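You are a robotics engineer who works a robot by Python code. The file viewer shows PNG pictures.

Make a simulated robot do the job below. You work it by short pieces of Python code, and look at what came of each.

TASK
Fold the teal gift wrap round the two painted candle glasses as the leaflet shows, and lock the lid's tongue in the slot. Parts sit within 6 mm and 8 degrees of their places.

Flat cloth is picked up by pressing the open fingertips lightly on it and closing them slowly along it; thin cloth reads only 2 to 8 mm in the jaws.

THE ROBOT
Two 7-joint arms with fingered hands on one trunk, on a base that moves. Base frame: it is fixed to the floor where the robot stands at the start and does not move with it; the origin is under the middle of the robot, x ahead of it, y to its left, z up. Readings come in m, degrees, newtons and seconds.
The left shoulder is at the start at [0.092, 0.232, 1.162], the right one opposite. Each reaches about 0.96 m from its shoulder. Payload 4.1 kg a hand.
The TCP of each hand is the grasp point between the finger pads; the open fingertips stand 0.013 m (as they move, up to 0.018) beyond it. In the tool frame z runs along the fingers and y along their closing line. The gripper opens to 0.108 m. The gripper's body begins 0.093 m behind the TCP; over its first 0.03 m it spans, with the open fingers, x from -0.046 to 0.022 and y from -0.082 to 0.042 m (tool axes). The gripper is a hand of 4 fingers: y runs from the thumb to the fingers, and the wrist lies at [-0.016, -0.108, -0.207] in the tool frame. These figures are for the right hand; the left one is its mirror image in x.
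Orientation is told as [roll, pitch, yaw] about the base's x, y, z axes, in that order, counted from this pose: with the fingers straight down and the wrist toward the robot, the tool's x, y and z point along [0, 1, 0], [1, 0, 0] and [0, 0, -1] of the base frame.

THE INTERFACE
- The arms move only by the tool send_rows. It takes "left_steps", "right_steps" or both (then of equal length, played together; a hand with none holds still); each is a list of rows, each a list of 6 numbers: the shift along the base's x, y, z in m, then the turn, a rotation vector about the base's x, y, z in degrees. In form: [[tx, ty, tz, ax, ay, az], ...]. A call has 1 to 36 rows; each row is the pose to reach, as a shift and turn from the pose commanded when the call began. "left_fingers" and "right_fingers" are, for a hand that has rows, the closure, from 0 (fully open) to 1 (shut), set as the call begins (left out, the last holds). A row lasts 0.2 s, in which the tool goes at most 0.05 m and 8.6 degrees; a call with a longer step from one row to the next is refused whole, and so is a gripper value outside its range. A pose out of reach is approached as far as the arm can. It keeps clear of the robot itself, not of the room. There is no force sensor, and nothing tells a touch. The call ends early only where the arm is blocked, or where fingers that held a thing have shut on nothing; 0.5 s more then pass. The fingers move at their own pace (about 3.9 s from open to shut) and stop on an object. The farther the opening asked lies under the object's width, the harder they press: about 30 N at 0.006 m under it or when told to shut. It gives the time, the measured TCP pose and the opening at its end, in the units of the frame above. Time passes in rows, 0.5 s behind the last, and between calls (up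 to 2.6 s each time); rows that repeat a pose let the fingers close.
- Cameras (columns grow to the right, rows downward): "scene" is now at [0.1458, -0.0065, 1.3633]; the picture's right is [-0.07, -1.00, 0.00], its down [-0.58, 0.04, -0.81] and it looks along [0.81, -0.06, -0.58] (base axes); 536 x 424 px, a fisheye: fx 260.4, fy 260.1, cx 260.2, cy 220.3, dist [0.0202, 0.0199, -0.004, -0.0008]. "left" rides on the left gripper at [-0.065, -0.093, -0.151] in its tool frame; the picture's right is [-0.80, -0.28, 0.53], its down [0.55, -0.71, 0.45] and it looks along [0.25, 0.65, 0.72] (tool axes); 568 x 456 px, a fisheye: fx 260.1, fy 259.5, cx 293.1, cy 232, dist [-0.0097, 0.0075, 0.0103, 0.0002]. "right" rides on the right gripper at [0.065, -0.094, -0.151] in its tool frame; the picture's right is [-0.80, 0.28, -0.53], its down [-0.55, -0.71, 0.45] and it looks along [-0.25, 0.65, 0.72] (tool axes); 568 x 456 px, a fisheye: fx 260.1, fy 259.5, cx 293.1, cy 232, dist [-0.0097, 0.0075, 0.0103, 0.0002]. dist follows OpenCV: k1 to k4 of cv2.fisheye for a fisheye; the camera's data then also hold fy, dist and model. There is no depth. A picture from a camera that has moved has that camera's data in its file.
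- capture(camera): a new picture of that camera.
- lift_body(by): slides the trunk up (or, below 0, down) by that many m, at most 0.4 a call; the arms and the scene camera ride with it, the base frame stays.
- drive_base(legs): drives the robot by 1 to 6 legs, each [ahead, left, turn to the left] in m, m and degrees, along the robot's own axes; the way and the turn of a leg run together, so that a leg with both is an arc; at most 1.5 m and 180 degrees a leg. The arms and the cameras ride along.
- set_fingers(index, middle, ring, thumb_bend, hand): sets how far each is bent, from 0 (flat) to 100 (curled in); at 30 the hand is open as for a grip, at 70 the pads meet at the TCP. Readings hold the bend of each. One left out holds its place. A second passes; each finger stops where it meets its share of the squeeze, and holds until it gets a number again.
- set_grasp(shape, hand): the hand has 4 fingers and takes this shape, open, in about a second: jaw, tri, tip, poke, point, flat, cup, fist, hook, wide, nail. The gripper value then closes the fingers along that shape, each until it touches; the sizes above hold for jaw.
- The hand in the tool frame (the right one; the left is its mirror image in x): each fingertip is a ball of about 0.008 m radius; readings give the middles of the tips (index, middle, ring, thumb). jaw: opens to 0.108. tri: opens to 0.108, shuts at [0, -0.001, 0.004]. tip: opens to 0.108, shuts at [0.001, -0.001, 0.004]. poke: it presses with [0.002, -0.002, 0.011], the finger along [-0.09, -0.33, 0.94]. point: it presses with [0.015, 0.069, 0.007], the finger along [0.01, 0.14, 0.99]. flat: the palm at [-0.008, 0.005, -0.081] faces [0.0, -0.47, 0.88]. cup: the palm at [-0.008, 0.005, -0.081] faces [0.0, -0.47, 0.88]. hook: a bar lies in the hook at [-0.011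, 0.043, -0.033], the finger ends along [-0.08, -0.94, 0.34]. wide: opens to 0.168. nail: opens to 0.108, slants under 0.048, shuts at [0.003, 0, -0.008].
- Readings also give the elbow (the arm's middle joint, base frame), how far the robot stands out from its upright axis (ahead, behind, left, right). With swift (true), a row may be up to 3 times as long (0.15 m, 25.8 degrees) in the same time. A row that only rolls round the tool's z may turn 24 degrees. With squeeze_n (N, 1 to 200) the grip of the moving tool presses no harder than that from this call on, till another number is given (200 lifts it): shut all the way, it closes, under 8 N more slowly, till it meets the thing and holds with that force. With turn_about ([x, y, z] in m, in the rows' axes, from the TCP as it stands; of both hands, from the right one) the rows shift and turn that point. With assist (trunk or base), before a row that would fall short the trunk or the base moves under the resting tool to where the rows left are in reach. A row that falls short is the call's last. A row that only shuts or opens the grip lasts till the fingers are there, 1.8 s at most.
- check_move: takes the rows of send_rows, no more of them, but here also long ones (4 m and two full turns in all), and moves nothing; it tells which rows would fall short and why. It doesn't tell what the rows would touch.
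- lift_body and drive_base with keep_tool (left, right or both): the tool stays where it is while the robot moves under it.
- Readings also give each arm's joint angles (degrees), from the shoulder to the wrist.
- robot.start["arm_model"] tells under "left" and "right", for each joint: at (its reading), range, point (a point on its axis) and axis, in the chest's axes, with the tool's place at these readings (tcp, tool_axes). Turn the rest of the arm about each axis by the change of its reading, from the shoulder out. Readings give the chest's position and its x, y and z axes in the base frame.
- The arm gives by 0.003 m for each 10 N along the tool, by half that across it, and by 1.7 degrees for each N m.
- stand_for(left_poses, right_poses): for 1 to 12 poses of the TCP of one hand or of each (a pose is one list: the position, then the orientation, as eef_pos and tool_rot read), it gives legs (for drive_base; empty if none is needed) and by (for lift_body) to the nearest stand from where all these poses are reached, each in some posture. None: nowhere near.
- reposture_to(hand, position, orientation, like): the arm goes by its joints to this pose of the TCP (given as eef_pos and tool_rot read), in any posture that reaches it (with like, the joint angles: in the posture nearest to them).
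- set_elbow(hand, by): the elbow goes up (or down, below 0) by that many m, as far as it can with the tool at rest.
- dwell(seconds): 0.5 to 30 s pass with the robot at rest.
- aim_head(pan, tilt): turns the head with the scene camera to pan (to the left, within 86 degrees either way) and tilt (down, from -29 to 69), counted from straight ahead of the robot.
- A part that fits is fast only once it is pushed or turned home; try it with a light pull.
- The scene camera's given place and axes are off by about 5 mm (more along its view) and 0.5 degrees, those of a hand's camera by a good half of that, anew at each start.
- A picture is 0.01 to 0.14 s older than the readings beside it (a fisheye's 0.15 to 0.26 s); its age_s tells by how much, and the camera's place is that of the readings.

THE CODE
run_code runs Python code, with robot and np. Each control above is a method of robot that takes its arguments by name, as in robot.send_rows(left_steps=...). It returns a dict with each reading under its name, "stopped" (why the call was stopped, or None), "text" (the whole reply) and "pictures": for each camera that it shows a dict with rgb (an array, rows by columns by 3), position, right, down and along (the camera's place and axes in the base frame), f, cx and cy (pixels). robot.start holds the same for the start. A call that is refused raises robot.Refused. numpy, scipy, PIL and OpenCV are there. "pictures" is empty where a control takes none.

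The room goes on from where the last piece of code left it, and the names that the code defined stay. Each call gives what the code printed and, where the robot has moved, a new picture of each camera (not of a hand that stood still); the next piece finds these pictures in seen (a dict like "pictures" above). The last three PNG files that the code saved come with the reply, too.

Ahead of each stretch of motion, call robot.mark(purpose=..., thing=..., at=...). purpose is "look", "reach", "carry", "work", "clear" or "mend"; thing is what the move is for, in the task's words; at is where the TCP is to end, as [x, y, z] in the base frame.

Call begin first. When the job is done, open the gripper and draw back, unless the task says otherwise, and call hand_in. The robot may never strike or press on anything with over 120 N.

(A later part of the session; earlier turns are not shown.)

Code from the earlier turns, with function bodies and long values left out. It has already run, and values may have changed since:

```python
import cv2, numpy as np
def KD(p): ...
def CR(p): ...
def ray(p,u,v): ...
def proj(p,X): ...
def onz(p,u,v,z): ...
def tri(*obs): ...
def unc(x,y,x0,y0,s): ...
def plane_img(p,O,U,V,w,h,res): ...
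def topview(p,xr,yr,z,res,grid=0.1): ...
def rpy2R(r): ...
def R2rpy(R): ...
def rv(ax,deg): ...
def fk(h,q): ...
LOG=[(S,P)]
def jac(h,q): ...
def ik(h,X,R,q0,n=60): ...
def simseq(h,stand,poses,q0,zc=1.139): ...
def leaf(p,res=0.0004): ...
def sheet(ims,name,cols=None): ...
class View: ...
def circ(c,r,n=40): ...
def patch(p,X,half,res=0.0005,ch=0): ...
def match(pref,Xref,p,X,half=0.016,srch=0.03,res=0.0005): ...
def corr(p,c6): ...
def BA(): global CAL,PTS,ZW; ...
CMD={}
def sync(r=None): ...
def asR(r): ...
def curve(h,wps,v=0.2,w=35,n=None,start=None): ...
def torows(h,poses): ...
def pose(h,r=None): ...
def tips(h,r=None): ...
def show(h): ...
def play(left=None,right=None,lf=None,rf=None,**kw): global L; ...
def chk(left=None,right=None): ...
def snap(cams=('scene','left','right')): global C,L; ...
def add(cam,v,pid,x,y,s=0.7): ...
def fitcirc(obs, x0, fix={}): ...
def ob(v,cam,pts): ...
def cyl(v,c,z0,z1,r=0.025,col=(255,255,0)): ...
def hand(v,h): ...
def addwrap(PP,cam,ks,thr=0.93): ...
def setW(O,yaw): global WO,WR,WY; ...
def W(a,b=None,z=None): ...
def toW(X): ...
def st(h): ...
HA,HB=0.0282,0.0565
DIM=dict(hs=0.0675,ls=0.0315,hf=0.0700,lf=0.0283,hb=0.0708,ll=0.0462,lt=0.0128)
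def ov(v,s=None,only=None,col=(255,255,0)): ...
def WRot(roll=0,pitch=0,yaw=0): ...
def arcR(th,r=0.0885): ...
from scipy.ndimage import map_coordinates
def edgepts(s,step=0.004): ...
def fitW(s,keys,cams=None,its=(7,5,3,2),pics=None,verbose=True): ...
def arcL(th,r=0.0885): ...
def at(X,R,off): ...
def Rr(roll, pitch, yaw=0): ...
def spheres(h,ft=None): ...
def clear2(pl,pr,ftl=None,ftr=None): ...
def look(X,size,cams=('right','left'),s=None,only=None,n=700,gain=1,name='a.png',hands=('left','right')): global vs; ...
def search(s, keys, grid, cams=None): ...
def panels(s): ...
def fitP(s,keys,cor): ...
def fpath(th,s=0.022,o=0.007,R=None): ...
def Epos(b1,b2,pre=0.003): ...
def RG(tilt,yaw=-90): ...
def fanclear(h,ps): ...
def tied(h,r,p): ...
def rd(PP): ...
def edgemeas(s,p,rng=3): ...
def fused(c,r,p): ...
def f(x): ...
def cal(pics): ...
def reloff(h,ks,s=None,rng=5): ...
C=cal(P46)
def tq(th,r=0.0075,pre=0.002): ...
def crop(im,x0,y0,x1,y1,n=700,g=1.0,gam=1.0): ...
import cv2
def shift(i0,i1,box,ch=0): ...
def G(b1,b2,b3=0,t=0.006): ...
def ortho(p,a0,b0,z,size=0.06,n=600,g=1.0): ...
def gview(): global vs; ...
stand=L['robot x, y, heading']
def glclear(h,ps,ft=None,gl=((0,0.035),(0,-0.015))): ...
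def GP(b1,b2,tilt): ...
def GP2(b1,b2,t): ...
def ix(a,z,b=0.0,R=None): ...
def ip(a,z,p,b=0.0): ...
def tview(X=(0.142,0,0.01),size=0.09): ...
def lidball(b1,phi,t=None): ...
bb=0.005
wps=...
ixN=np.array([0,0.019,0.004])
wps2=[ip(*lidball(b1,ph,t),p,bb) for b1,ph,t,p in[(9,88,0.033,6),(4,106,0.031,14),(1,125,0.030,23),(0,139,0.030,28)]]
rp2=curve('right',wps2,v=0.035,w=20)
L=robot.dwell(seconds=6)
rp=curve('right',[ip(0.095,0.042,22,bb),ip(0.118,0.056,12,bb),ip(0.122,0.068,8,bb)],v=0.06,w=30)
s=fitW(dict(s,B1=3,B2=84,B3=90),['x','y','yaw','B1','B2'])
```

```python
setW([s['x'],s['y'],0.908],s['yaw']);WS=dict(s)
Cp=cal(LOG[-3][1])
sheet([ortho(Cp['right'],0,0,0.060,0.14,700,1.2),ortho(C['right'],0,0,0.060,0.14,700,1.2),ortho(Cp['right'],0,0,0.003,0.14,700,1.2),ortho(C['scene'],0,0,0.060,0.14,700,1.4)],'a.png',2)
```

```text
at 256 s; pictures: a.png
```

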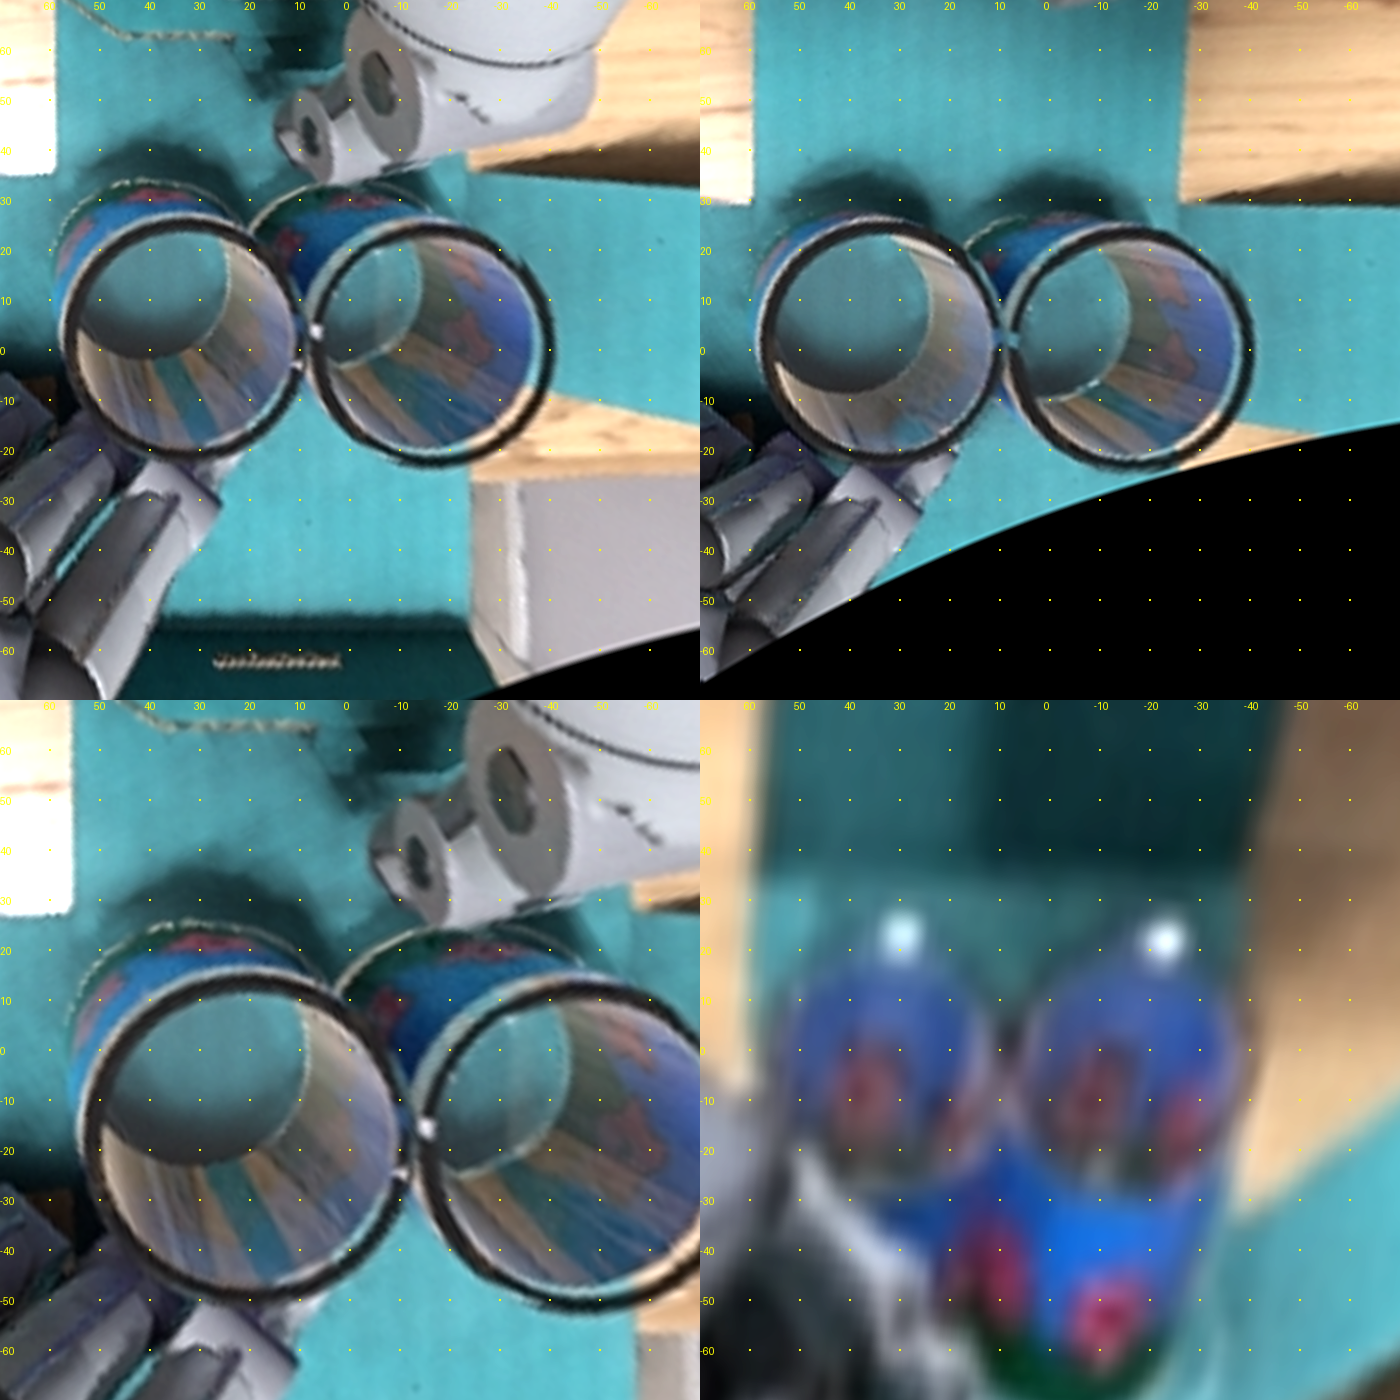

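```python
ixN=np.array([0,0.0235,0.004])
def fitsub(s,keys,cams=None):
    return fitW(s,keys,cams=cams,its=(4,3,2,2))
fitsub(s,['x','y','yaw','B1','B2'],['right']);fitsub(s,['x','y','yaw','B1','B2'],['right','scene'])
rp=curve('right',[ip(0.113,0.048,5,bb),ip(*lidball(6,106,0.032),5,bb)],v=0.04)
robot.mark(purpose='work',thing="lid of the gift wrap",at=rp[-1][0].tolist())
glclear('right',rp)
play(right=rp);st('right');snap();s3=fitW(dict(s,B1=7,B2=100),['x','y','yaw','B1','B2']);t0=L['time_s']
L=robot.dwell(seconds=7);st('right');snap();s3=fitW(s3,['x','y','yaw','B1','B2']);print(L['time_s']-t0)
rp=curve('right',[ip(0.112,0.036,5,bb),ip(0.116,0.022,5,bb)],v=0.05)
robot.mark(purpose='reach',thing="back wall of the gift wrap",at=rp[-1][0].tolist())
play(right=rp);st('right');snap();s=fitW(dict(s,B2=84),['x','y','yaw','B1','B2']);fitsub(s,['x','y','yaw','B1','B2'],['right']);tview((0.09,0,0.03),0.16)
```

```text
{'x': 0.685, 'y': 0.0793, 'yaw': 17.6, 'B1': 7.5, 'B2': 81.9} med res 0.41 {'base': 2, 'R1': 19, 'R2': 12, 'L1': 15, 'L2': 20, 'F1': 2, 'B1': 29, 'B2': 22, 'B3': 5}
{'x': 0.6842, 'y': 0.0783, 'yaw': 18.0, 'B1': 4.9, 'B2': 82.1} med res 0.39 {'base': 1, 'R1': 49, 'R2': 34, 'L1': 15, 'L2': 29, 'F1': 26, 'B1': 39, 'B2': 59, 'B3': 7, 'F2': 9}
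right glass clearance (0.012, 6, 'thumb')
right t 258.4 [0.7532 0.1068 0.9573] [0.2, 5.0, 17.8] err mm [-0.3  1.  -0.2] w 0.0324 bend [57.0, 93.0, 95.0, 58.0] q [104.5, 44.7, -101.0, 83.5, -96.2, 55.4, -116.5] elbow v,z -0.43 1.29 stopped None
right TCP w [74.9  6.  49.3] tips w [[98.8, 5.4, 43.1], [75.9, -3.8, 100.0], [72.6, -21.9, 109.6], [49.8, 4.2, 48.1]] tool [[-0.0006, 0.0243, 0.0041], [-0.0096, -0.0034, -0.0506], [-0.0277, -0.0075, -0.06], [-0.0019, -0.0249, 0.0034]]
{'x': 0.6839, 'y': 0.0778, 'yaw': 17.9, 'B1': 4.9, 'B2': 99.2} med res 0.50 {'R1': 76, 'R2': 65, 'L2': 29, 'F1': 61, 'F2': 31, 'B1': 29, 'B2': 56, 'L1': 15, 'B3': 1}
right TCP w [74.5  5.7 49.1] tips w [[98.4, 5.1, 42.9], [75.6, -4.1, 99.8], [72.3, -22.2, 109.4], [49.4, 3.9, 47.9]] tool [[-0.0006, 0.0243, 0.0041], [-0.0096, -0.0034, -0.0506], [-0.0277, -0.0075, -0.06], [-0.0019, -0.0249, 0.0034]]
{'x': 0.6839, 'y': 0.0778, 'yaw': 17.9, 'B1': 6.0, 'B2': 100.0} med res 0.52 {'R1': 76, 'R2': 65, 'L2': 29, 'F1': 60, 'F2': 32, 'B1': 28, 'B2': 57, 'L1': 15, 'B3': 2}
7.900000000000034
right t 267.8 [0.7684 0.1123 0.9357] [0.2, 5.1, 17.8] err mm [-2.2  0.9 -0.3] w 0.0351 bend [58.0, 93.0, 95.0, 58.0] q [102.7, 42.3, -102.2, 79.3, -95.9, 53.2, -118.3] elbow v,z -0.42 1.27 stopped None
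right TCP w [91.1  6.6 27.7] tips w [[115.1, 6.3, 21.1], [92.2, -3.2, 78.4], [88.9, -21.3, 88.0], [66.0, 4.7, 26.5]] tool [[-0.0002, 0.0245, 0.0044], [-0.0096, -0.0034, -0.0506], [-0.0277, -0.0075, -0.06], [-0.0019, -0.0249, 0.0034]]
{'x': 0.6833, 'y': 0.0772, 'yaw': 17.9, 'B1': -0.1, 'B2': 83.9} med res 0.52 {'base': 2, 'R1': 63, 'R2': 55, 'L2': 29, 'F1': 52, 'F2': 29, 'B1': 32, 'B2': 57, 'B3': 2, 'L1': 18}
{'x': 0.6837, 'y': 0.0774, 'yaw': 18.0, 'B1': 4.2, 'B2': 84.3} med res 0.59 {'base': 2, 'R1': 13, 'R2': 12, 'L1': 18, 'L2': 22, 'B1': 26, 'B2': 18, 'B3': 2}
at 268 s; pictures: scene, right, a.png
```

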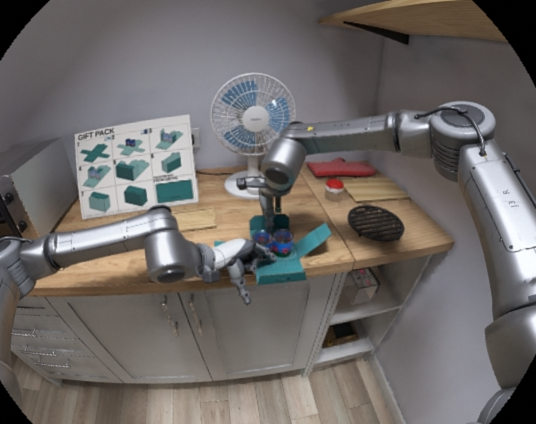

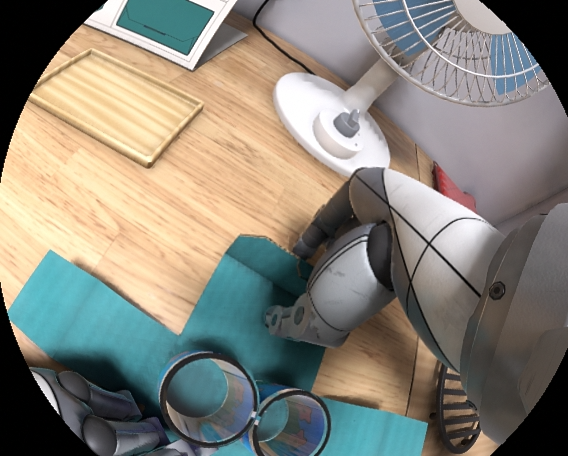

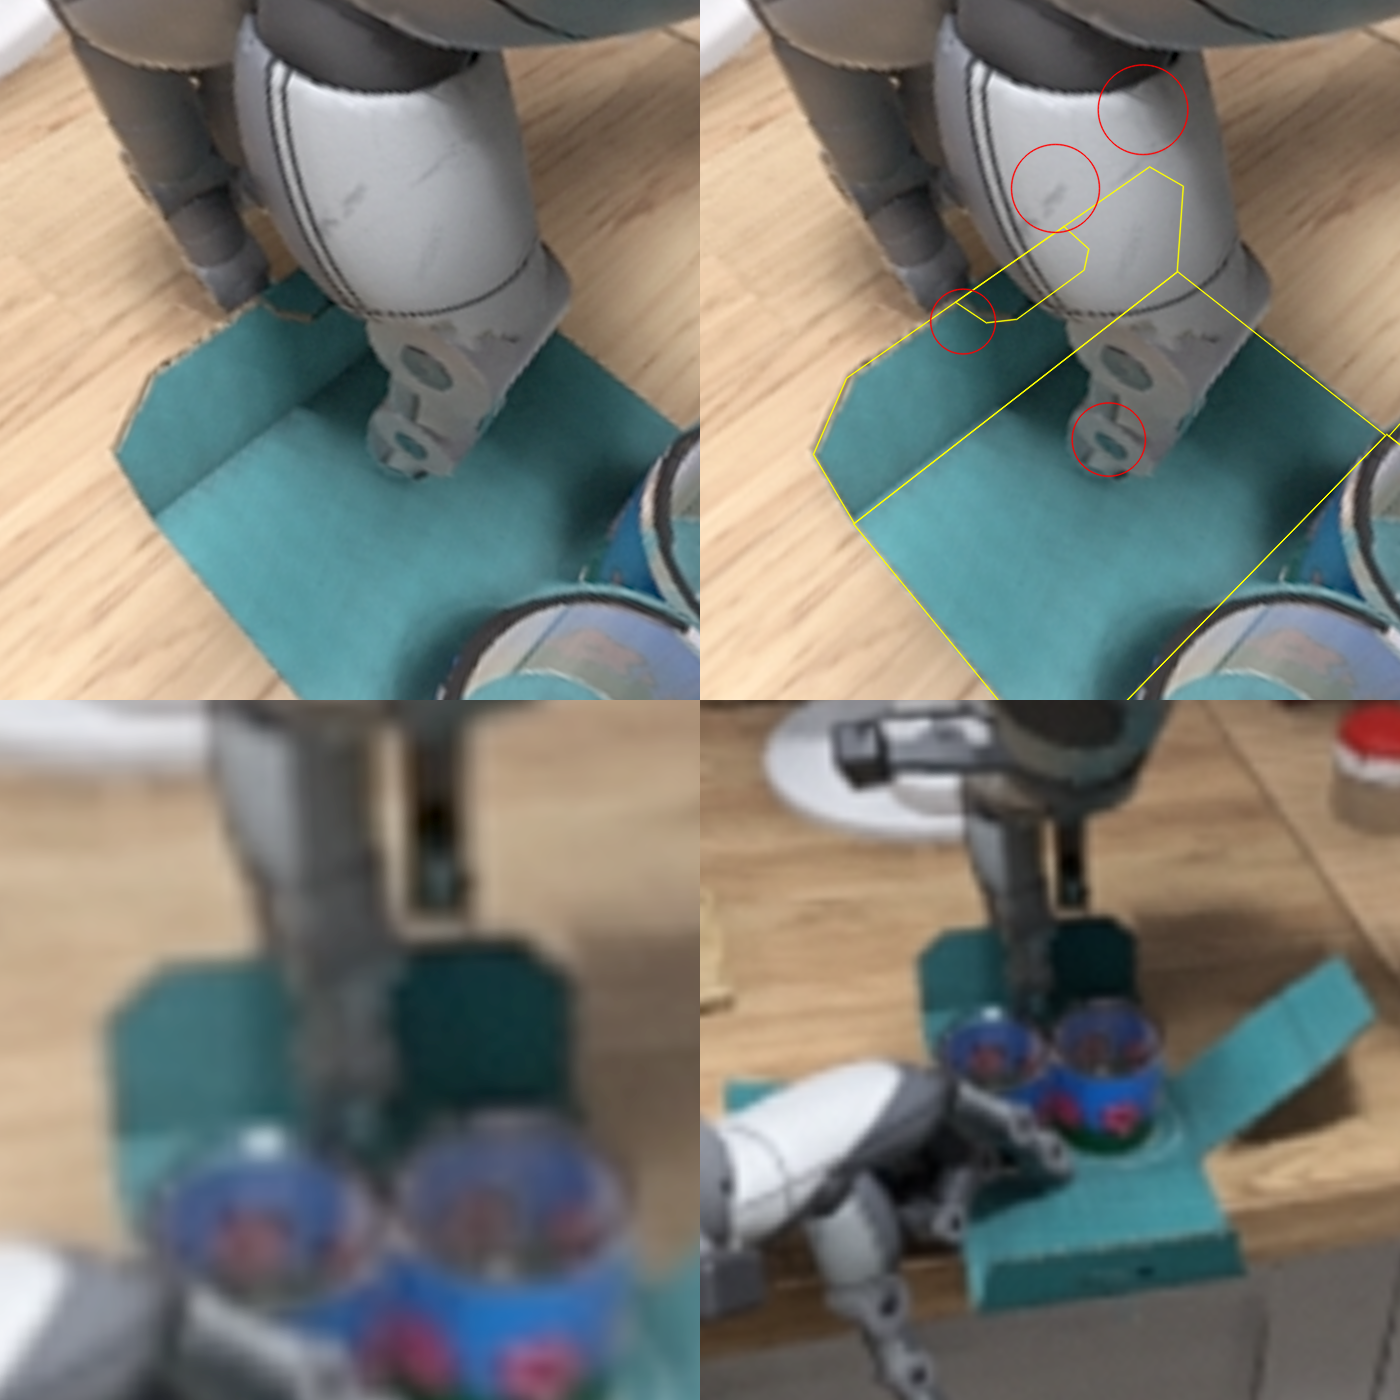

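```python
bb=0.008
wps=[ip(0.110,0.034,6,bb)]+[ip(*lidball(b1,b1+b2,t),p,bb) for b1,b2,t,p in[(4,93,0.032,7),(6,102,0.031,8),(15,104,0.030,10),(25,104,0.029,11),(36,103,0.0275,10),(47,102,0.026,8)]]
rp=curve('right',wps,v=0.035,w=20)
GL=((0.002,0.0337),(0.001,-0.0162));glclear('right',rp,gl=GL);clear2([pose('left')],rp)
robot.mark(purpose='work',thing="back wall of the gift wrap",at=rp[-1][0].tolist())
if chk(right=rp) and clear2([pose('left')],rp)>0.008:
    play(right=rp);st('right');snap();s=fitW(dict(s,B1=46,B2=102),['x','y','yaw','B1','B2']);tview((0.05,0,0.05),0.2)
```

```text
right glass clearance (0.009, 8, 'thumb')
hand-hand clearance (0.031, 12, 'f0', 'thumb')
hand-hand clearance (0.031, 12, 'f0', 'thumb')
right t 270.9 [0.7132 0.0966 0.9919] [-0.2, 7.9, 17.7] err mm [-2.2 -0.1  1.2] w 0.0312 bend [57.0, 93.0, 95.0, 58.0] q [108.2, 47.8, -100.0, 89.2, -91.9, 59.9, -116.1] elbow v,z -0.44 1.31 stopped None
right TCP w [33.7  8.6 83.9] tips w [[56.6, 8.6, 76.0], [37.3, -0.8, 134.5], [34.5, -18.9, 144.5], [8.6, 6.8, 84.0]] tool [[0.0001, 0.0237, 0.0047], [-0.0096, -0.0034, -0.0506], [-0.0277, -0.0075, -0.06], [-0.0019, -0.0249, 0.0034]]
{'x': 0.6831, 'y': 0.0771, 'yaw': 18.0, 'B1': 8.3, 'B2': 82.8} med res 0.33 {'base': 1, 'R1': 70, 'R2': 65, 'L2': 28, 'F1': 74, 'F2': 64, 'B1': 26, 'B2': 62, 'B3': 4, 'L1': 15, 'slot': 5}
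at 271 s; pictures: scene, right, a.png
```

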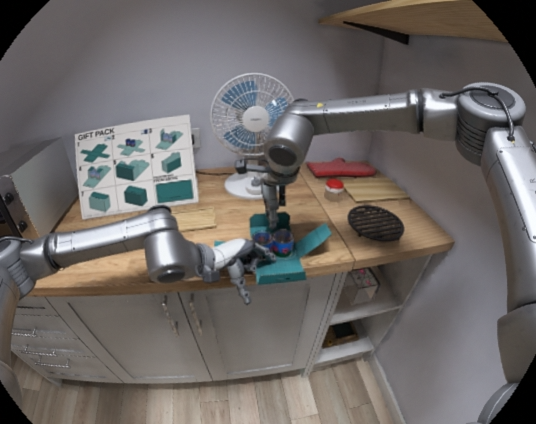

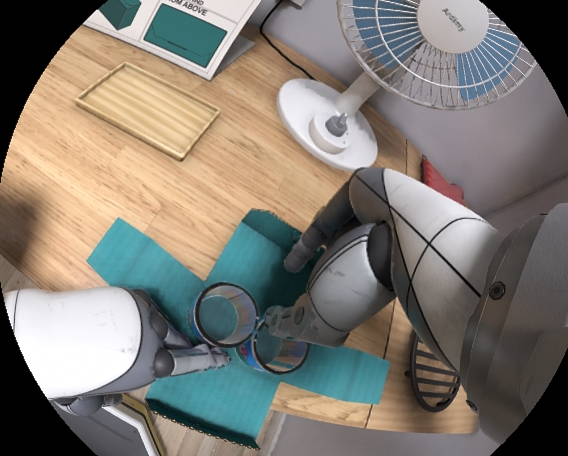

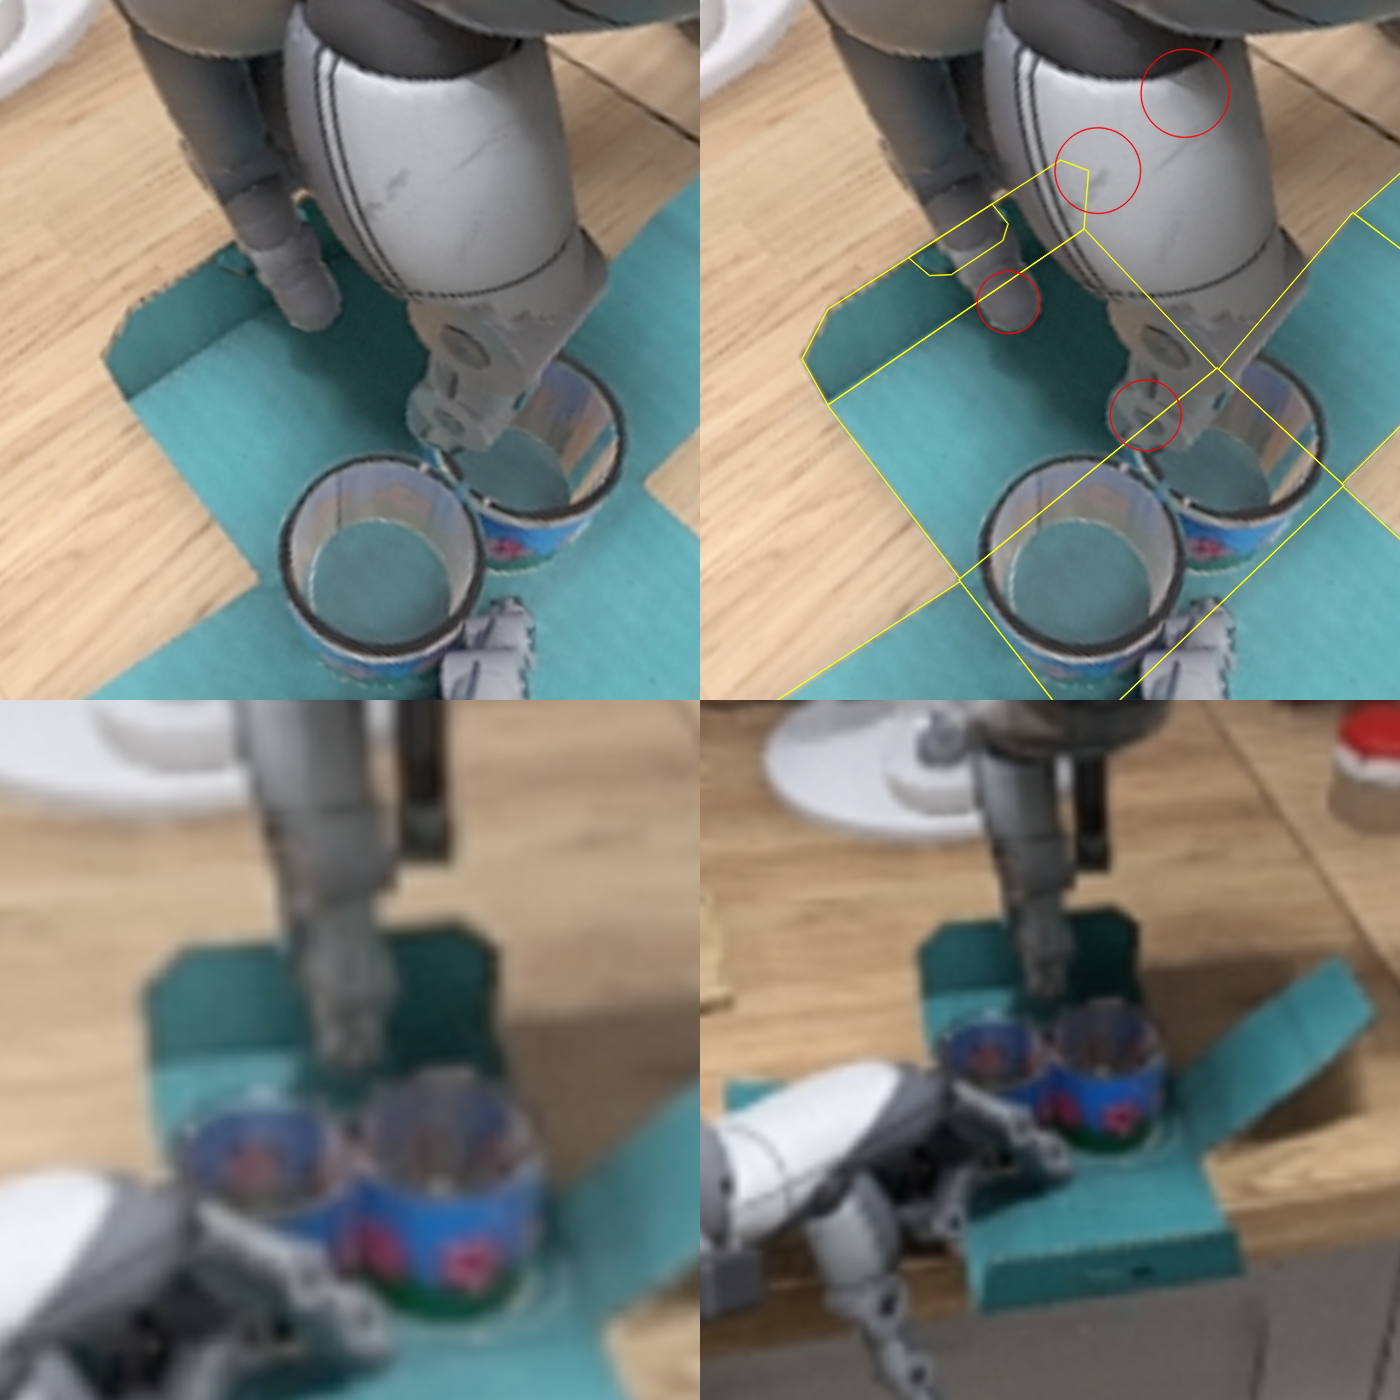

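```python
setW([s['x'],s['y'],0.908],s['yaw']);WS=dict(s)
ql=L['left_joint angles'];qr=L['right_joint angles']
def RT(tilt,yaw=-90,pitch=0,turn=0): return WR@rv([0,0,1],turn)@rv([0,1,0],-tilt)@rpy2R([0,pitch,yaw])
for tilt,yaw in[(55,-90),(55,-70),(45,-80)]:
    print('LH',tilt,yaw)
    R_=RT(tilt,yaw)
    ps=curve('left',[(W(-0.09,0.08,0.06),None),(W(-0.02,0.13,0.07),R_)],v=0.2,w=90,start=pose('left'))
    simseq('left',stand,ps+[(W(-0.012,0.135,0.04),R_),(W(-0.012,0.02,0.08),R_),(W(-0.108,0,0),R_),(W(-0.03,0,0.08),R_)],ql)
print('RH')
simseq('right',stand,[(W(0,0.03,0.045),WRot()),(W(0,-0.03,0.045),WRot()),(W(0,-0.07,0.1),WRot(0,5,-45)),(W(0.014,-0.097,0.075),RT(0,-90,15)),(W(0.014,0,0.095),RT(-10,-90,15)),(W(0.014,0,0.085),RT(-10,-90,0)),(W(0.05,-0.05,0.1),WRot(20,0,-30)),(W(0.05,-0.05,0.015),WRot(45,0,10)),(W(-0.02,-0.05,0.07),WRot(45,0,10))],qr)
```

```text
LH 55 -90
   [0.592 0.102 0.919] [-27. -16. -17.] err 0.000 [  65.   53.  -66.  114. -123.   34. -122.] elbow uvz [0.49 0.4  1.09] wr [0.53 0.07 1.06]
   [0.579 0.113 0.95 ] [-27. -16. -17.] err 0.000 [  67.   57.  -65.  117. -119.   35. -122.] elbow uvz [0.49 0.41 1.12] wr [0.53 0.08 1.09]
   [0.573 0.137 0.971] [-25. -17. -19.] err 0.000 [  70.   62.  -66.  118. -113.   33. -128.] elbow uvz [0.47 0.43 1.14] wr [0.53 0.1  1.11]
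   [0.578 0.156 0.975] [ -9. -20. -30.] err 0.000 [  74.   64.  -68.  119. -115.   35. -138.] elbow uvz [0.47 0.43 1.17] wr [0.52 0.1  1.13]
   [0.585 0.167 0.976] [  6. -20. -41.] err 0.000 [  78.   64.  -71.  121. -120.   37. -146.] elbow uvz [0.48 0.42 1.19] wr [0.52 0.1  1.14]
   [0.594 0.176 0.977] [ 22. -17. -52.] err 0.000 [  81.   63.  -73.  123. -127.   40. -153.] elbow uvz [0.48 0.42 1.2 ] wr [0.51 0.09 1.14]
   [0.605 0.184 0.978] [ 36. -12. -61.] err 0.000 [  84.   62.  -75.  125. -134.   42. -161.] elbow uvz [0.49 0.41 1.21] wr [0.5  0.08 1.13]
   [0.617 0.191 0.978] [ 49.  -4. -69.] err 0.000 [  85.   61.  -78.  127. -142.   44. -168.] elbow uvz [0.49 0.4  1.21] wr [0.5  0.08 1.12]
   [0.624 0.194 0.978] [ 55.  -0. -72.] err 0.000 [  89.   60.  -84.  128. -148.   44. -168.] elbow uvz [0.49 0.39 1.23] wr [0.5  0.08 1.11]
   [0.63  0.202 0.948] [ 55.  -0. -72.] err 0.000 [  86.   59.  -84.  126. -153.   43. -168.] elbow uvz [0.5  0.39 1.21] wr [0.51 0.08 1.08]
   [0.665 0.092 0.988] [ 55.  -0. -72.] err 0.000 [  93.   43.  -81.  117. -146.   52. -167.] elbow uvz [0.54 0.28 1.23] wr [ 0.5  -0.03  1.12]
   [0.58  0.044 0.908] [ 55.  -0. -72.] err 0.003 [  75.   32.  -74.  129. -160.   73. -168.] elbow uvz [0.55 0.25 1.09] wr [ 0.4  -0.05  1.04]
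   [0.655 0.068 0.988] [ 55.  -0. -72.] err 0.000 [  90.   40.  -77.  118. -146.   58. -169.] elbow uvz [0.55 0.27 1.2 ] wr [ 0.48 -0.05  1.12]
LH 55 -70
   [0.591 0.102 0.92 ] [-27. -16. -17.] err 0.000 [  65.   53.  -66.  114. -123.   34. -122.] elbow uvz [0.49 0.4  1.09] wr [0.53 0.07 1.06]
   [0.578 0.113 0.952] [-27. -16. -17.] err 0.000 [  67.   57.  -65.  118. -119.   35. -122.] elbow uvz [0.49 0.41 1.12] wr [0.53 0.08 1.09]
   [0.574 0.14  0.972] [-23. -18. -19.] err 0.000 [  70.   62.  -65.  119. -115.   34. -126.] elbow uvz [0.47 0.43 1.14] wr [0.53 0.1  1.11]
   [0.581 0.158 0.975] [ -7. -22. -27.] err 0.000 [  73.   63.  -65.  123. -125.   39. -130.] elbow uvz [0.47 0.43 1.16] wr [0.51 0.1  1.12]
   [0.591 0.17  0.977] [ 11. -24. -37.] err 0.000 [  75.   62.  -66.  127. -135.   45. -134.] elbow uvz [0.48 0.42 1.17] wr [0.5  0.09 1.12]
   [0.602 0.181 0.978] [ 28. -23. -47.] err 0.000 [  76.   61.  -68.  130. -146.   51. -139.] elbow uvz [0.48 0.41 1.17] wr [0.48 0.09 1.11]
   [0.616 0.19  0.978] [ 45. -19. -56.] err 0.000 [  77.   60.  -71.  133. -158.   55. -146.] elbow uvz [0.49 0.41 1.17] wr [0.48 0.08 1.09]
   [0.624 0.194 0.978] [ 53. -16. -60.] err 0.000 [  64.   56.  -58.  132. -159.   58. -163.] elbow uvz [0.48 0.41 1.1 ] wr [0.48 0.08 1.08]
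   [0.63  0.202 0.948] [ 53. -16. -60.] err 0.012 [  63.   57.  -60.  129. -159.   53. -163.] elbow uvz [0.48 0.42 1.1 ] wr [0.49 0.08 1.06]
   [0.665 0.092 0.988] [ 53. -16. -60.] err 0.003 [  67.   37.  -56.  122. -161.   67. -168.] elbow uvz [0.53 0.3  1.07] wr [ 0.48 -0.03  1.09]
   [0.58  0.044 0.908] [ 53. -16. -60.] err 0.000 [ 143.  -15. -133.  127. -161.   81.  -50.] elbow uvz [ 0.34 -0.11  1.34] wr [ 0.38 -0.05  1.01]
   [0.655 0.068 0.988] [ 53. -16. -60.] err 0.061 [ 149.  -15. -135.  123. -161.   75.  -47.] elbow uvz [ 0.31 -0.12  1.36] wr [ 0.41 -0.07  1.04]
LH 45 -80
   [0.591 0.101 0.92 ] [-27. -16. -17.] err 0.000 [  65.   53.  -66.  114. -123.   34. -122.] elbow uvz [0.49 0.4  1.09] wr [0.53 0.07 1.06]
   [0.578 0.113 0.951] [-27. -16. -17.] err 0.000 [  67.   57.  -65.  117. -119.   35. -122.] elbow uvz [0.49 0.41 1.12] wr [0.53 0.08 1.09]
   [0.574 0.138 0.972] [-24. -17. -19.] err 0.000 [  70.   62.  -66.  118. -113.   33. -128.] elbow uvz [0.47 0.43 1.14] wr [0.53 0.1  1.11]
   [0.581 0.157 0.975] [ -8. -20. -30.] err 0.000 [  75.   63.  -69.  119. -115.   35. -138.] elbow uvz [0.47 0.43 1.17] wr [0.53 0.1  1.13]
   [0.591 0.17  0.977] [  8. -19. -41.] err 0.000 [  79.   63.  -71.  120. -120.   38. -147.] elbow uvz [0.48 0.42 1.19] wr [0.52 0.1  1.14]
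   [0.602 0.18  0.978] [ 23. -16. -52.] err 0.000 [  82.   63.  -73.  122. -127.   40. -154.] elbow uvz [0.48 0.41 1.2 ] wr [0.51 0.09 1.14]
   [0.616 0.19  0.978] [ 38. -11. -61.] err 0.000 [  84.   62.  -76.  124. -135.   43. -162.] elbow uvz [0.49 0.4  1.21] wr [0.51 0.08 1.13]
   [0.624 0.194 0.978] [ 45.  -7. -65.] err 0.000 [  85.   61.  -77.  124. -139.   44. -165.] elbow uvz [0.49 0.4  1.21] wr [0.51 0.08 1.12]
   [0.63  0.202 0.948] [ 45.  -7. -65.] err 0.000 [  81.   60.  -78.  123. -143.   42. -165.] elbow uvz [0.49 0.4  1.19] wr [0.52 0.08 1.09]
   [0.665 0.092 0.988] [ 45.  -7. -65.] err 0.000 [  89.   44.  -75.  115. -140.   53. -163.] elbow uvz [0.54 0.29 1.2 ] wr [ 0.51 -0.03  1.13]
   [0.58  0.044 0.908] [ 45.  -7. -65.] err 0.000 [  80.   34.  -77.  127. -157.   70. -151.] elbow uvz [0.55 0.25 1.13] wr [ 0.42 -0.05  1.05]
   [0.655 0.068 0.988] [ 45.  -7. -65.] err 0.000 [  89.   40.  -74.  116. -141.   57. -160.] elbow uvz [0.55 0.27 1.2 ] wr [ 0.49 -0.05  1.13]
RH
   [0.674 0.106 0.953] [ 0.  0. 18.] err 0.000 [ 109.   46. -104.  103. -109.   57.  -94.] elbow uvz [ 0.45 -0.42  1.32] wr [ 0.56 -0.15  1.16]
   [0.692 0.049 0.953] [ 0.  0. 18.] err 0.000 [ 109.   54. -106.  106. -110.   54.  -98.] elbow uvz [ 0.42 -0.47  1.32] wr [ 0.56 -0.21  1.16]
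   [0.705 0.011 1.008] [ -0.   5. -27.] err 0.000 [ 114.   51. -106.   96.  -93.   79.  -72.] elbow uvz [ 0.42 -0.44  1.35] wr [ 0.59 -0.18  1.22]
   [ 0.726 -0.011  0.983] [  0.  15. -72.] err 0.000 [ 108.   49. -108.   82.  -77.   88.  -45.] elbow uvz [ 0.44 -0.44  1.31] wr [ 0.66 -0.21  1.21]
   [0.696 0.081 1.003] [-10.  15. -75.] err 0.000 [ 109.   34. -105.   66.  -68.   99.  -50.] elbow uvz [ 0.48 -0.35  1.3 ] wr [ 0.71 -0.12  1.23]
   [0.696 0.081 0.993] [-10.   0. -72.] err 0.000 [ 111.   26. -111.   61.  -72.  105.  -50.] elbow uvz [ 0.49 -0.29  1.3 ] wr [ 0.71 -0.06  1.2 ]
   [0.746 0.045 1.008] [ 20.   0. -12.] err 0.000 [ 112.   57. -106.  102. -108.   55.  -69.] elbow uvz [ 0.4  -0.48  1.34] wr [ 0.58 -0.23  1.2 ]
   [0.746 0.045 0.923] [45.  0. 28.] err 0.000 [  63.   64.  -75.   88.  -55.   25. -168.] elbow uvz [ 0.36 -0.58  1.11] wr [ 0.63 -0.39  1.06]
   [0.68  0.023 0.978] [45.  0. 28.] err 0.000 [  70.   75.  -80.  104.  -60.   21. -155.] elbow uvz [ 0.32 -0.61  1.17] wr [ 0.56 -0.39  1.11]
at 271 s; pictures: none, as the robot has not moved
```

```python
def wrapclear(h,ps,s,ft=None,skip=()):
    c,r_,n_=spheres(h,ft);best=(9,);pn=panels(s);P=[];K=[]
    for k,v in pn.items():
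        if k=='slot' or k in skip:continue
        m=len(v)//2
        for i in range(m-1):
            for u in np.linspace(0,1,max(2,int(np.linalg.norm(v[i+1]-v[i])/0.004))):
                A=v[i]*(1-u)+v[i+1]*u;B=v[-1-i]*(1-u)+v[-2-i]*u;n=max(2,int(np.linalg.norm(A-B)/0.004));P+=list(np.linspace(A,B,n));K+=[k]*n
    P=np.array(P)
    for i,(p,R) in enumerate(ps):
        D=np.linalg.norm((p+c@R.T)[:,None]-P[None],axis=-1)-r_[:,None];j,k=np.unravel_index(D.argmin(),D.shape);best=min(best,(round(float(D.min()),4),i,n_[j],K[k]))
    print(h,'wrap clearance',best);return best[0]
RL_=RT(45,-84,12)
print(toW(CMD['left'][0]))
lp=curve('left',[(W(-0.086,0.052,0.032),None),(W(-0.090,0.095,0.062),WRot(-12,-16,-45)),(W(-0.05,0.165,0.075),RL_)],v=0.11,w=35)
n=len(lp);PG=W(0.001,-0.0155,0.052)
rp=[CMD['right']]*3+curve('right',[(W(0.012,-0.008,0.083),WRot(0,3,0)),(W(0.001,-0.0155,0.072),WRot()),(PG,WRot())],n=n-3)
ftR=[[0,0.042,0.004],[-0.0096,-0.0034,-0.0506],[-0.0277,-0.0075,-0.06],[-0.003,-0.042,0.003]]
wrapclear('left',lp[3:],s);glclear('right',rp,ftR,GL);print(n)
robot.mark(purpose='mend',thing="right painted candle glass",at=PG.tolist())
if chk(lp,rp) and clear2(lp,rp,None,ftR)>0.01:
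    play(lp,rp,lf=0.0,rf=0.36);st('right');snap();s=fitW(s,['x','y','yaw','B1','B2','L1','L2','R1','R2'])
    p=tied('right',L,C['right']['raw'])
    sheet([ortho(p,0,0,0.060,0.14,700,1.2),View(C['left'],W(0,0,0.03),0.25,700).im],'a.png',2)
```

```text
[-0.0723  0.044  -0.0074]
left wrap clearance (0.0291, 11, 'f0', 'L1')
right glass clearance (0.009, 11, 'f0')
15
hand-hand clearance (0.02, 0, 'f0', 'thumb')
left t 275.0 [0.5828 0.2154 0.9804] [45.0, 4.5, -58.0] err mm [-1.6 -3.1 -2.6] w 0.1046 bend [30.0, 93.0, 95.0, 32.0] q [93.5, 60.5, -81.1, 130.0, -132.5, 59.9, -163.7] elbow v,z 0.38 1.25 stopped None
right t 275.0 [0.6868 0.0617 0.9588] [0.2, 0.4, 17.8] err mm [-2.  -0.9 -1.2] w 0.0735 bend [44.0, 93.0, 95.0, 42.0] q [109.0, 52.6, -103.3, 105.2, -108.3, 56.5, -97.8] elbow v,z -0.46 1.32 stopped None
right TCP w [ -1.2 -15.8  50.8] tips w [[40.1, -16.4, 46.0], [-4.3, -25.5, 101.4], [-8.4, -43.6, 110.8], [-44.7, -20.2, 48.0]] tool [[-0.0005, 0.0413, 0.0045], [-0.0096, -0.0034, -0.0506], [-0.0277, -0.0075, -0.06], [-0.0046, -0.0435, 0.0031]]
{'x': 0.6786, 'y': 0.0791, 'yaw': 16.9, 'B1': 7.8, 'B2': 81.2, 'L1': 21.8, 'L2': -2.5, 'R1': 42.4, 'R2': -1.1} med res 0.36 {'base': 3, 'R1': 43, 'R2': 60, 'L1': 72, 'F1': 111, 'F2': 61, 'B1': 36, 'B2': 57, 'B3': 12, 'L2': 42, 'slot': 7}
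at 275 s; pictures: scene, right, left, a.png
```

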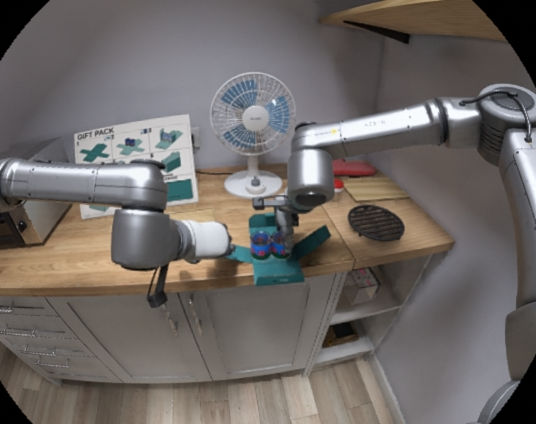

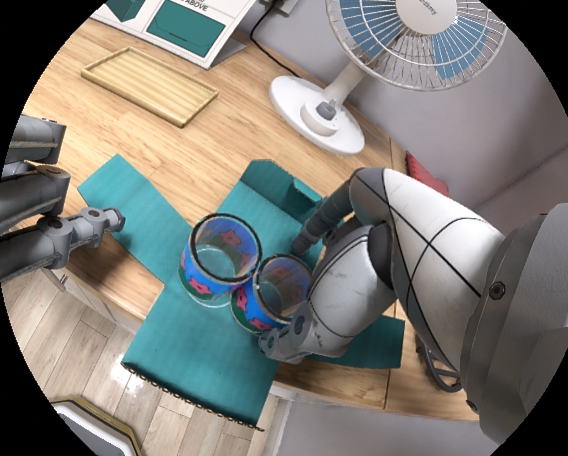

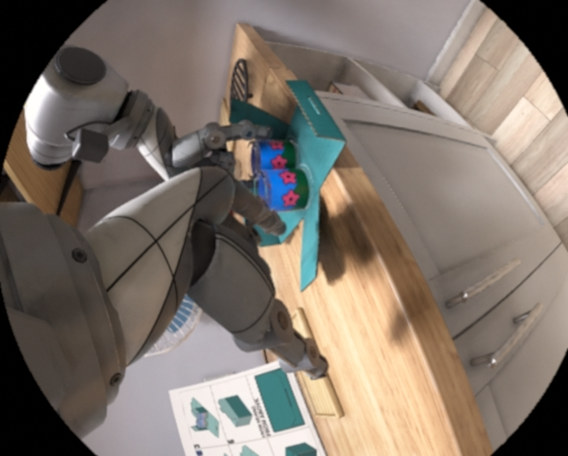

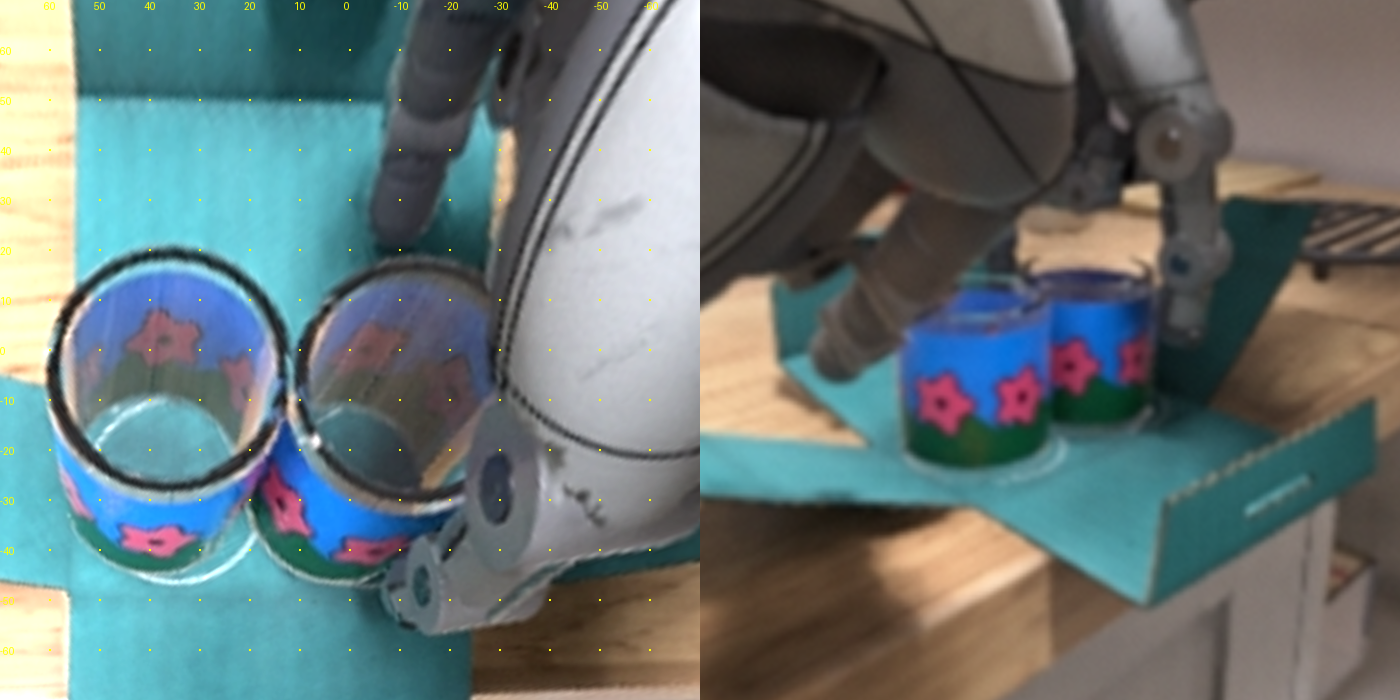

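```python
PG=CMD['right'][0]+WR@[-0.0037,0.0033,0]
setW([s['x'],s['y'],0.908],s['yaw']);WS=dict(s);Rg=WRot()
play(right=curve('right',[(PG,Rg)],n=2),rf=0.45,squeeze_n=8)
play(right=[(PG,Rg)],rf=0.68)
st('right');snap();s=fitW(s,['x','y','yaw']);setW([s['x'],s['y'],0.908],s['yaw'])
def rimfit(p,c0,z=0.060,r0=0.0233):
    best=None;th=np.radians(np.arange(0,360,4));g=cv2.GaussianBlur(p['rgb'].astype(np.float32).mean(-1),(0,0),0.6)
    def ring(c,r):
        uv=proj(p,W(np.c_[c[0]+r*np.cos(th),c[1]+r*np.sin(th),np.full(len(th),z)]));return map_coordinates(g,[uv[:,1],uv[:,0]],order=1)
    for x in np.arange(-0.007,0.0071,0.00035):
        for y in np.arange(-0.007,0.0071,0.00035):
            c=(c0[0]+x,c0[1]+y)
            for r in(r0-0.0005,r0,r0+0.0005):
                m=ring(c,r);sc=np.clip(np.minimum(ring(c,r-0.0025)-m,ring(c,r+0.0025)-m),-10,40).mean()
                if best is None or sc>best[0]:best=(sc,c,r)
    print('rim',np.round(np.array(best[1])*1000,1),round(best[2]*1000,1),round(best[0],1));return np.array(best[1])
gl_=rimfit(C['right'],(0.002,0.0337));gr_=rimfit(C['right'],(0,-0.016))
sheet([ortho(C['right'],0,0,0.060,0.14,700,1.2),View(C['left'],W(0,0,0.03),0.16,700).im],'a.png',2)
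```

```text
right t 275.9 [0.6836 0.0661 0.9595] [0.4, 0.2, 16.9] err mm [-0.7  1.5 -0.5] w 0.0657 bend [47.0, 93.0, 95.0, 44.0] q [109.3, 52.0, -103.2, 105.8, -108.8, 57.5, -95.8] elbow v,z -0.46 1.32 stopped None
right t 277.2 [0.6836 0.066  0.9592] [0.4, 0.2, 16.9] err mm [-0.7  1.4 -0.8] w 0.0446 bend [55.0, 96.0, 98.0, 53.0] q [109.2, 52.0, -103.2, 105.8, -108.8, 57.5, -95.8] elbow v,z -0.46 1.32 stopped None
right TCP w [  0.9 -14.   51.2] tips w [[27.7, -12.8, 46.9], [-3.4, -24.3, 107.4], [-5.9, -42.1, 114.6], [-33.2, -17.2, 48.3]] tool [[0.0011, 0.0268, 0.0042], [-0.0099, -0.0045, -0.0563], [-0.0277, -0.0071, -0.0636], [-0.0033, -0.0341, 0.003]]
{'x': 0.6795, 'y': 0.08, 'yaw': 16.8} med res 0.45 {'base': 3, 'R1': 49, 'R2': 59, 'L1': 74, 'F1': 115, 'F2': 57, 'B1': 35, 'B2': 57, 'B3': 11, 'L2': 40, 'slot': 7}
rim [ 0.2 33.7] 23.3 36.5
rim [ -3.5 -15.3] 22.8 7.8
at 277 s; pictures: scene, right, a.png
```

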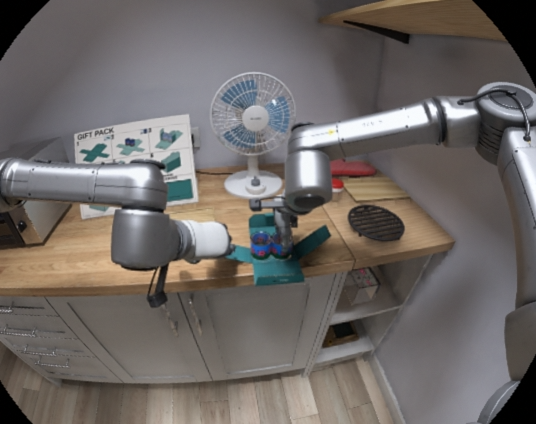

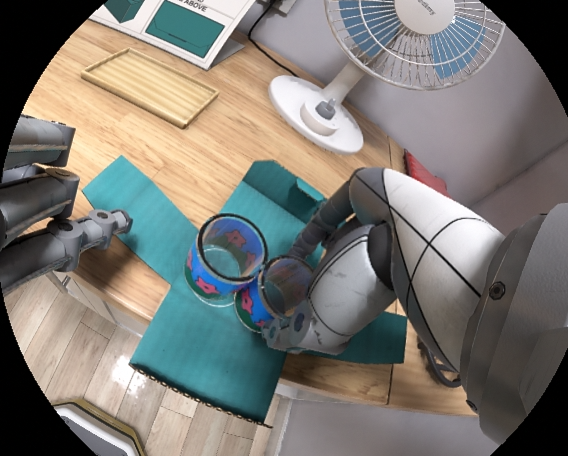

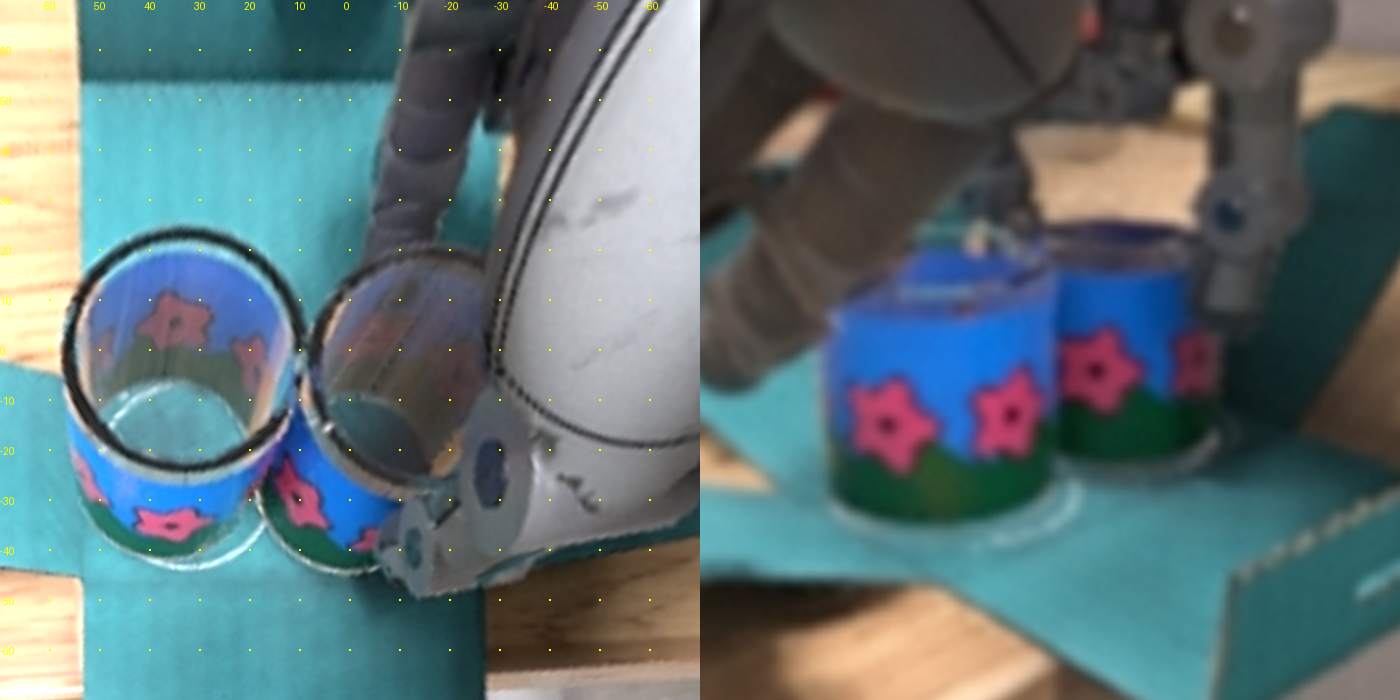

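```python
P1=PG+WR@[0.0015,-0.012,0]
robot.mark(purpose='mend',thing="right painted candle glass",at=P1.tolist())
rp=[(PG+WR@d,Rg) for d in np.array([[0,0,0.002],[0.0003,-0.002,0.0045],[0.001,-0.007,0.005],[0.0015,-0.0115,0.0035],[0.0015,-0.012,0.001],[0.0015,-0.012,0]])]
play(right=rp);st('right');snap();s=fitW(s,['x','y','yaw']);setW([s['x'],s['y'],0.908],s['yaw'])
gl_=rimfit(C['right'],(0.002,0.0337));gr_=rimfit(C['right'],(0,-0.027))
sheet([ortho(C['right'],0,0,0.060,0.14,700,1.2),ortho(C['right'],0,0,0.003,0.14,700,1.2),View(C['left'],W(0,0,0.03),0.16,700).im,View(C['scene'],W(0,0,0.03),0.16,700).im],'a.png',2)
```

```text
right t 278.9 [0.6874 0.0535 0.9604] [0.4, 0.2, 16.9] err mm [-1.8 -0.1  0.4] w 0.0425 bend [55.0, 100.0, 100.0, 52.0] q [109.0, 53.8, -103.4, 106.2, -108.8, 57.0, -97.1] elbow v,z -0.47 1.32 stopped None
right TCP w [ -0.1 -27.7  52.4] tips w [[26.6, -28.4, 48.3], [-2.0, -37.8, 115.7], [-4.9, -55.0, 123.1], [-32.9, -30.9, 49.3]] tool [[-0.0008, 0.0267, 0.004], [-0.0097, -0.0022, -0.0634], [-0.0268, -0.0051, -0.0709], [-0.0032, -0.0328, 0.0032]]
{'x': 0.6794, 'y': 0.0793, 'yaw': 16.8} med res 0.36 {'base': 4, 'R1': 40, 'R2': 54, 'L1': 71, 'F1': 115, 'F2': 62, 'B1': 30, 'B2': 65, 'B3': 12, 'L2': 39, 'slot': 7}
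rim [-0.1 32.6] 23.3 40.0
rim [ -1.4 -28.8] 22.8 10.4
at 279 s; pictures: scene, right, a.png
```

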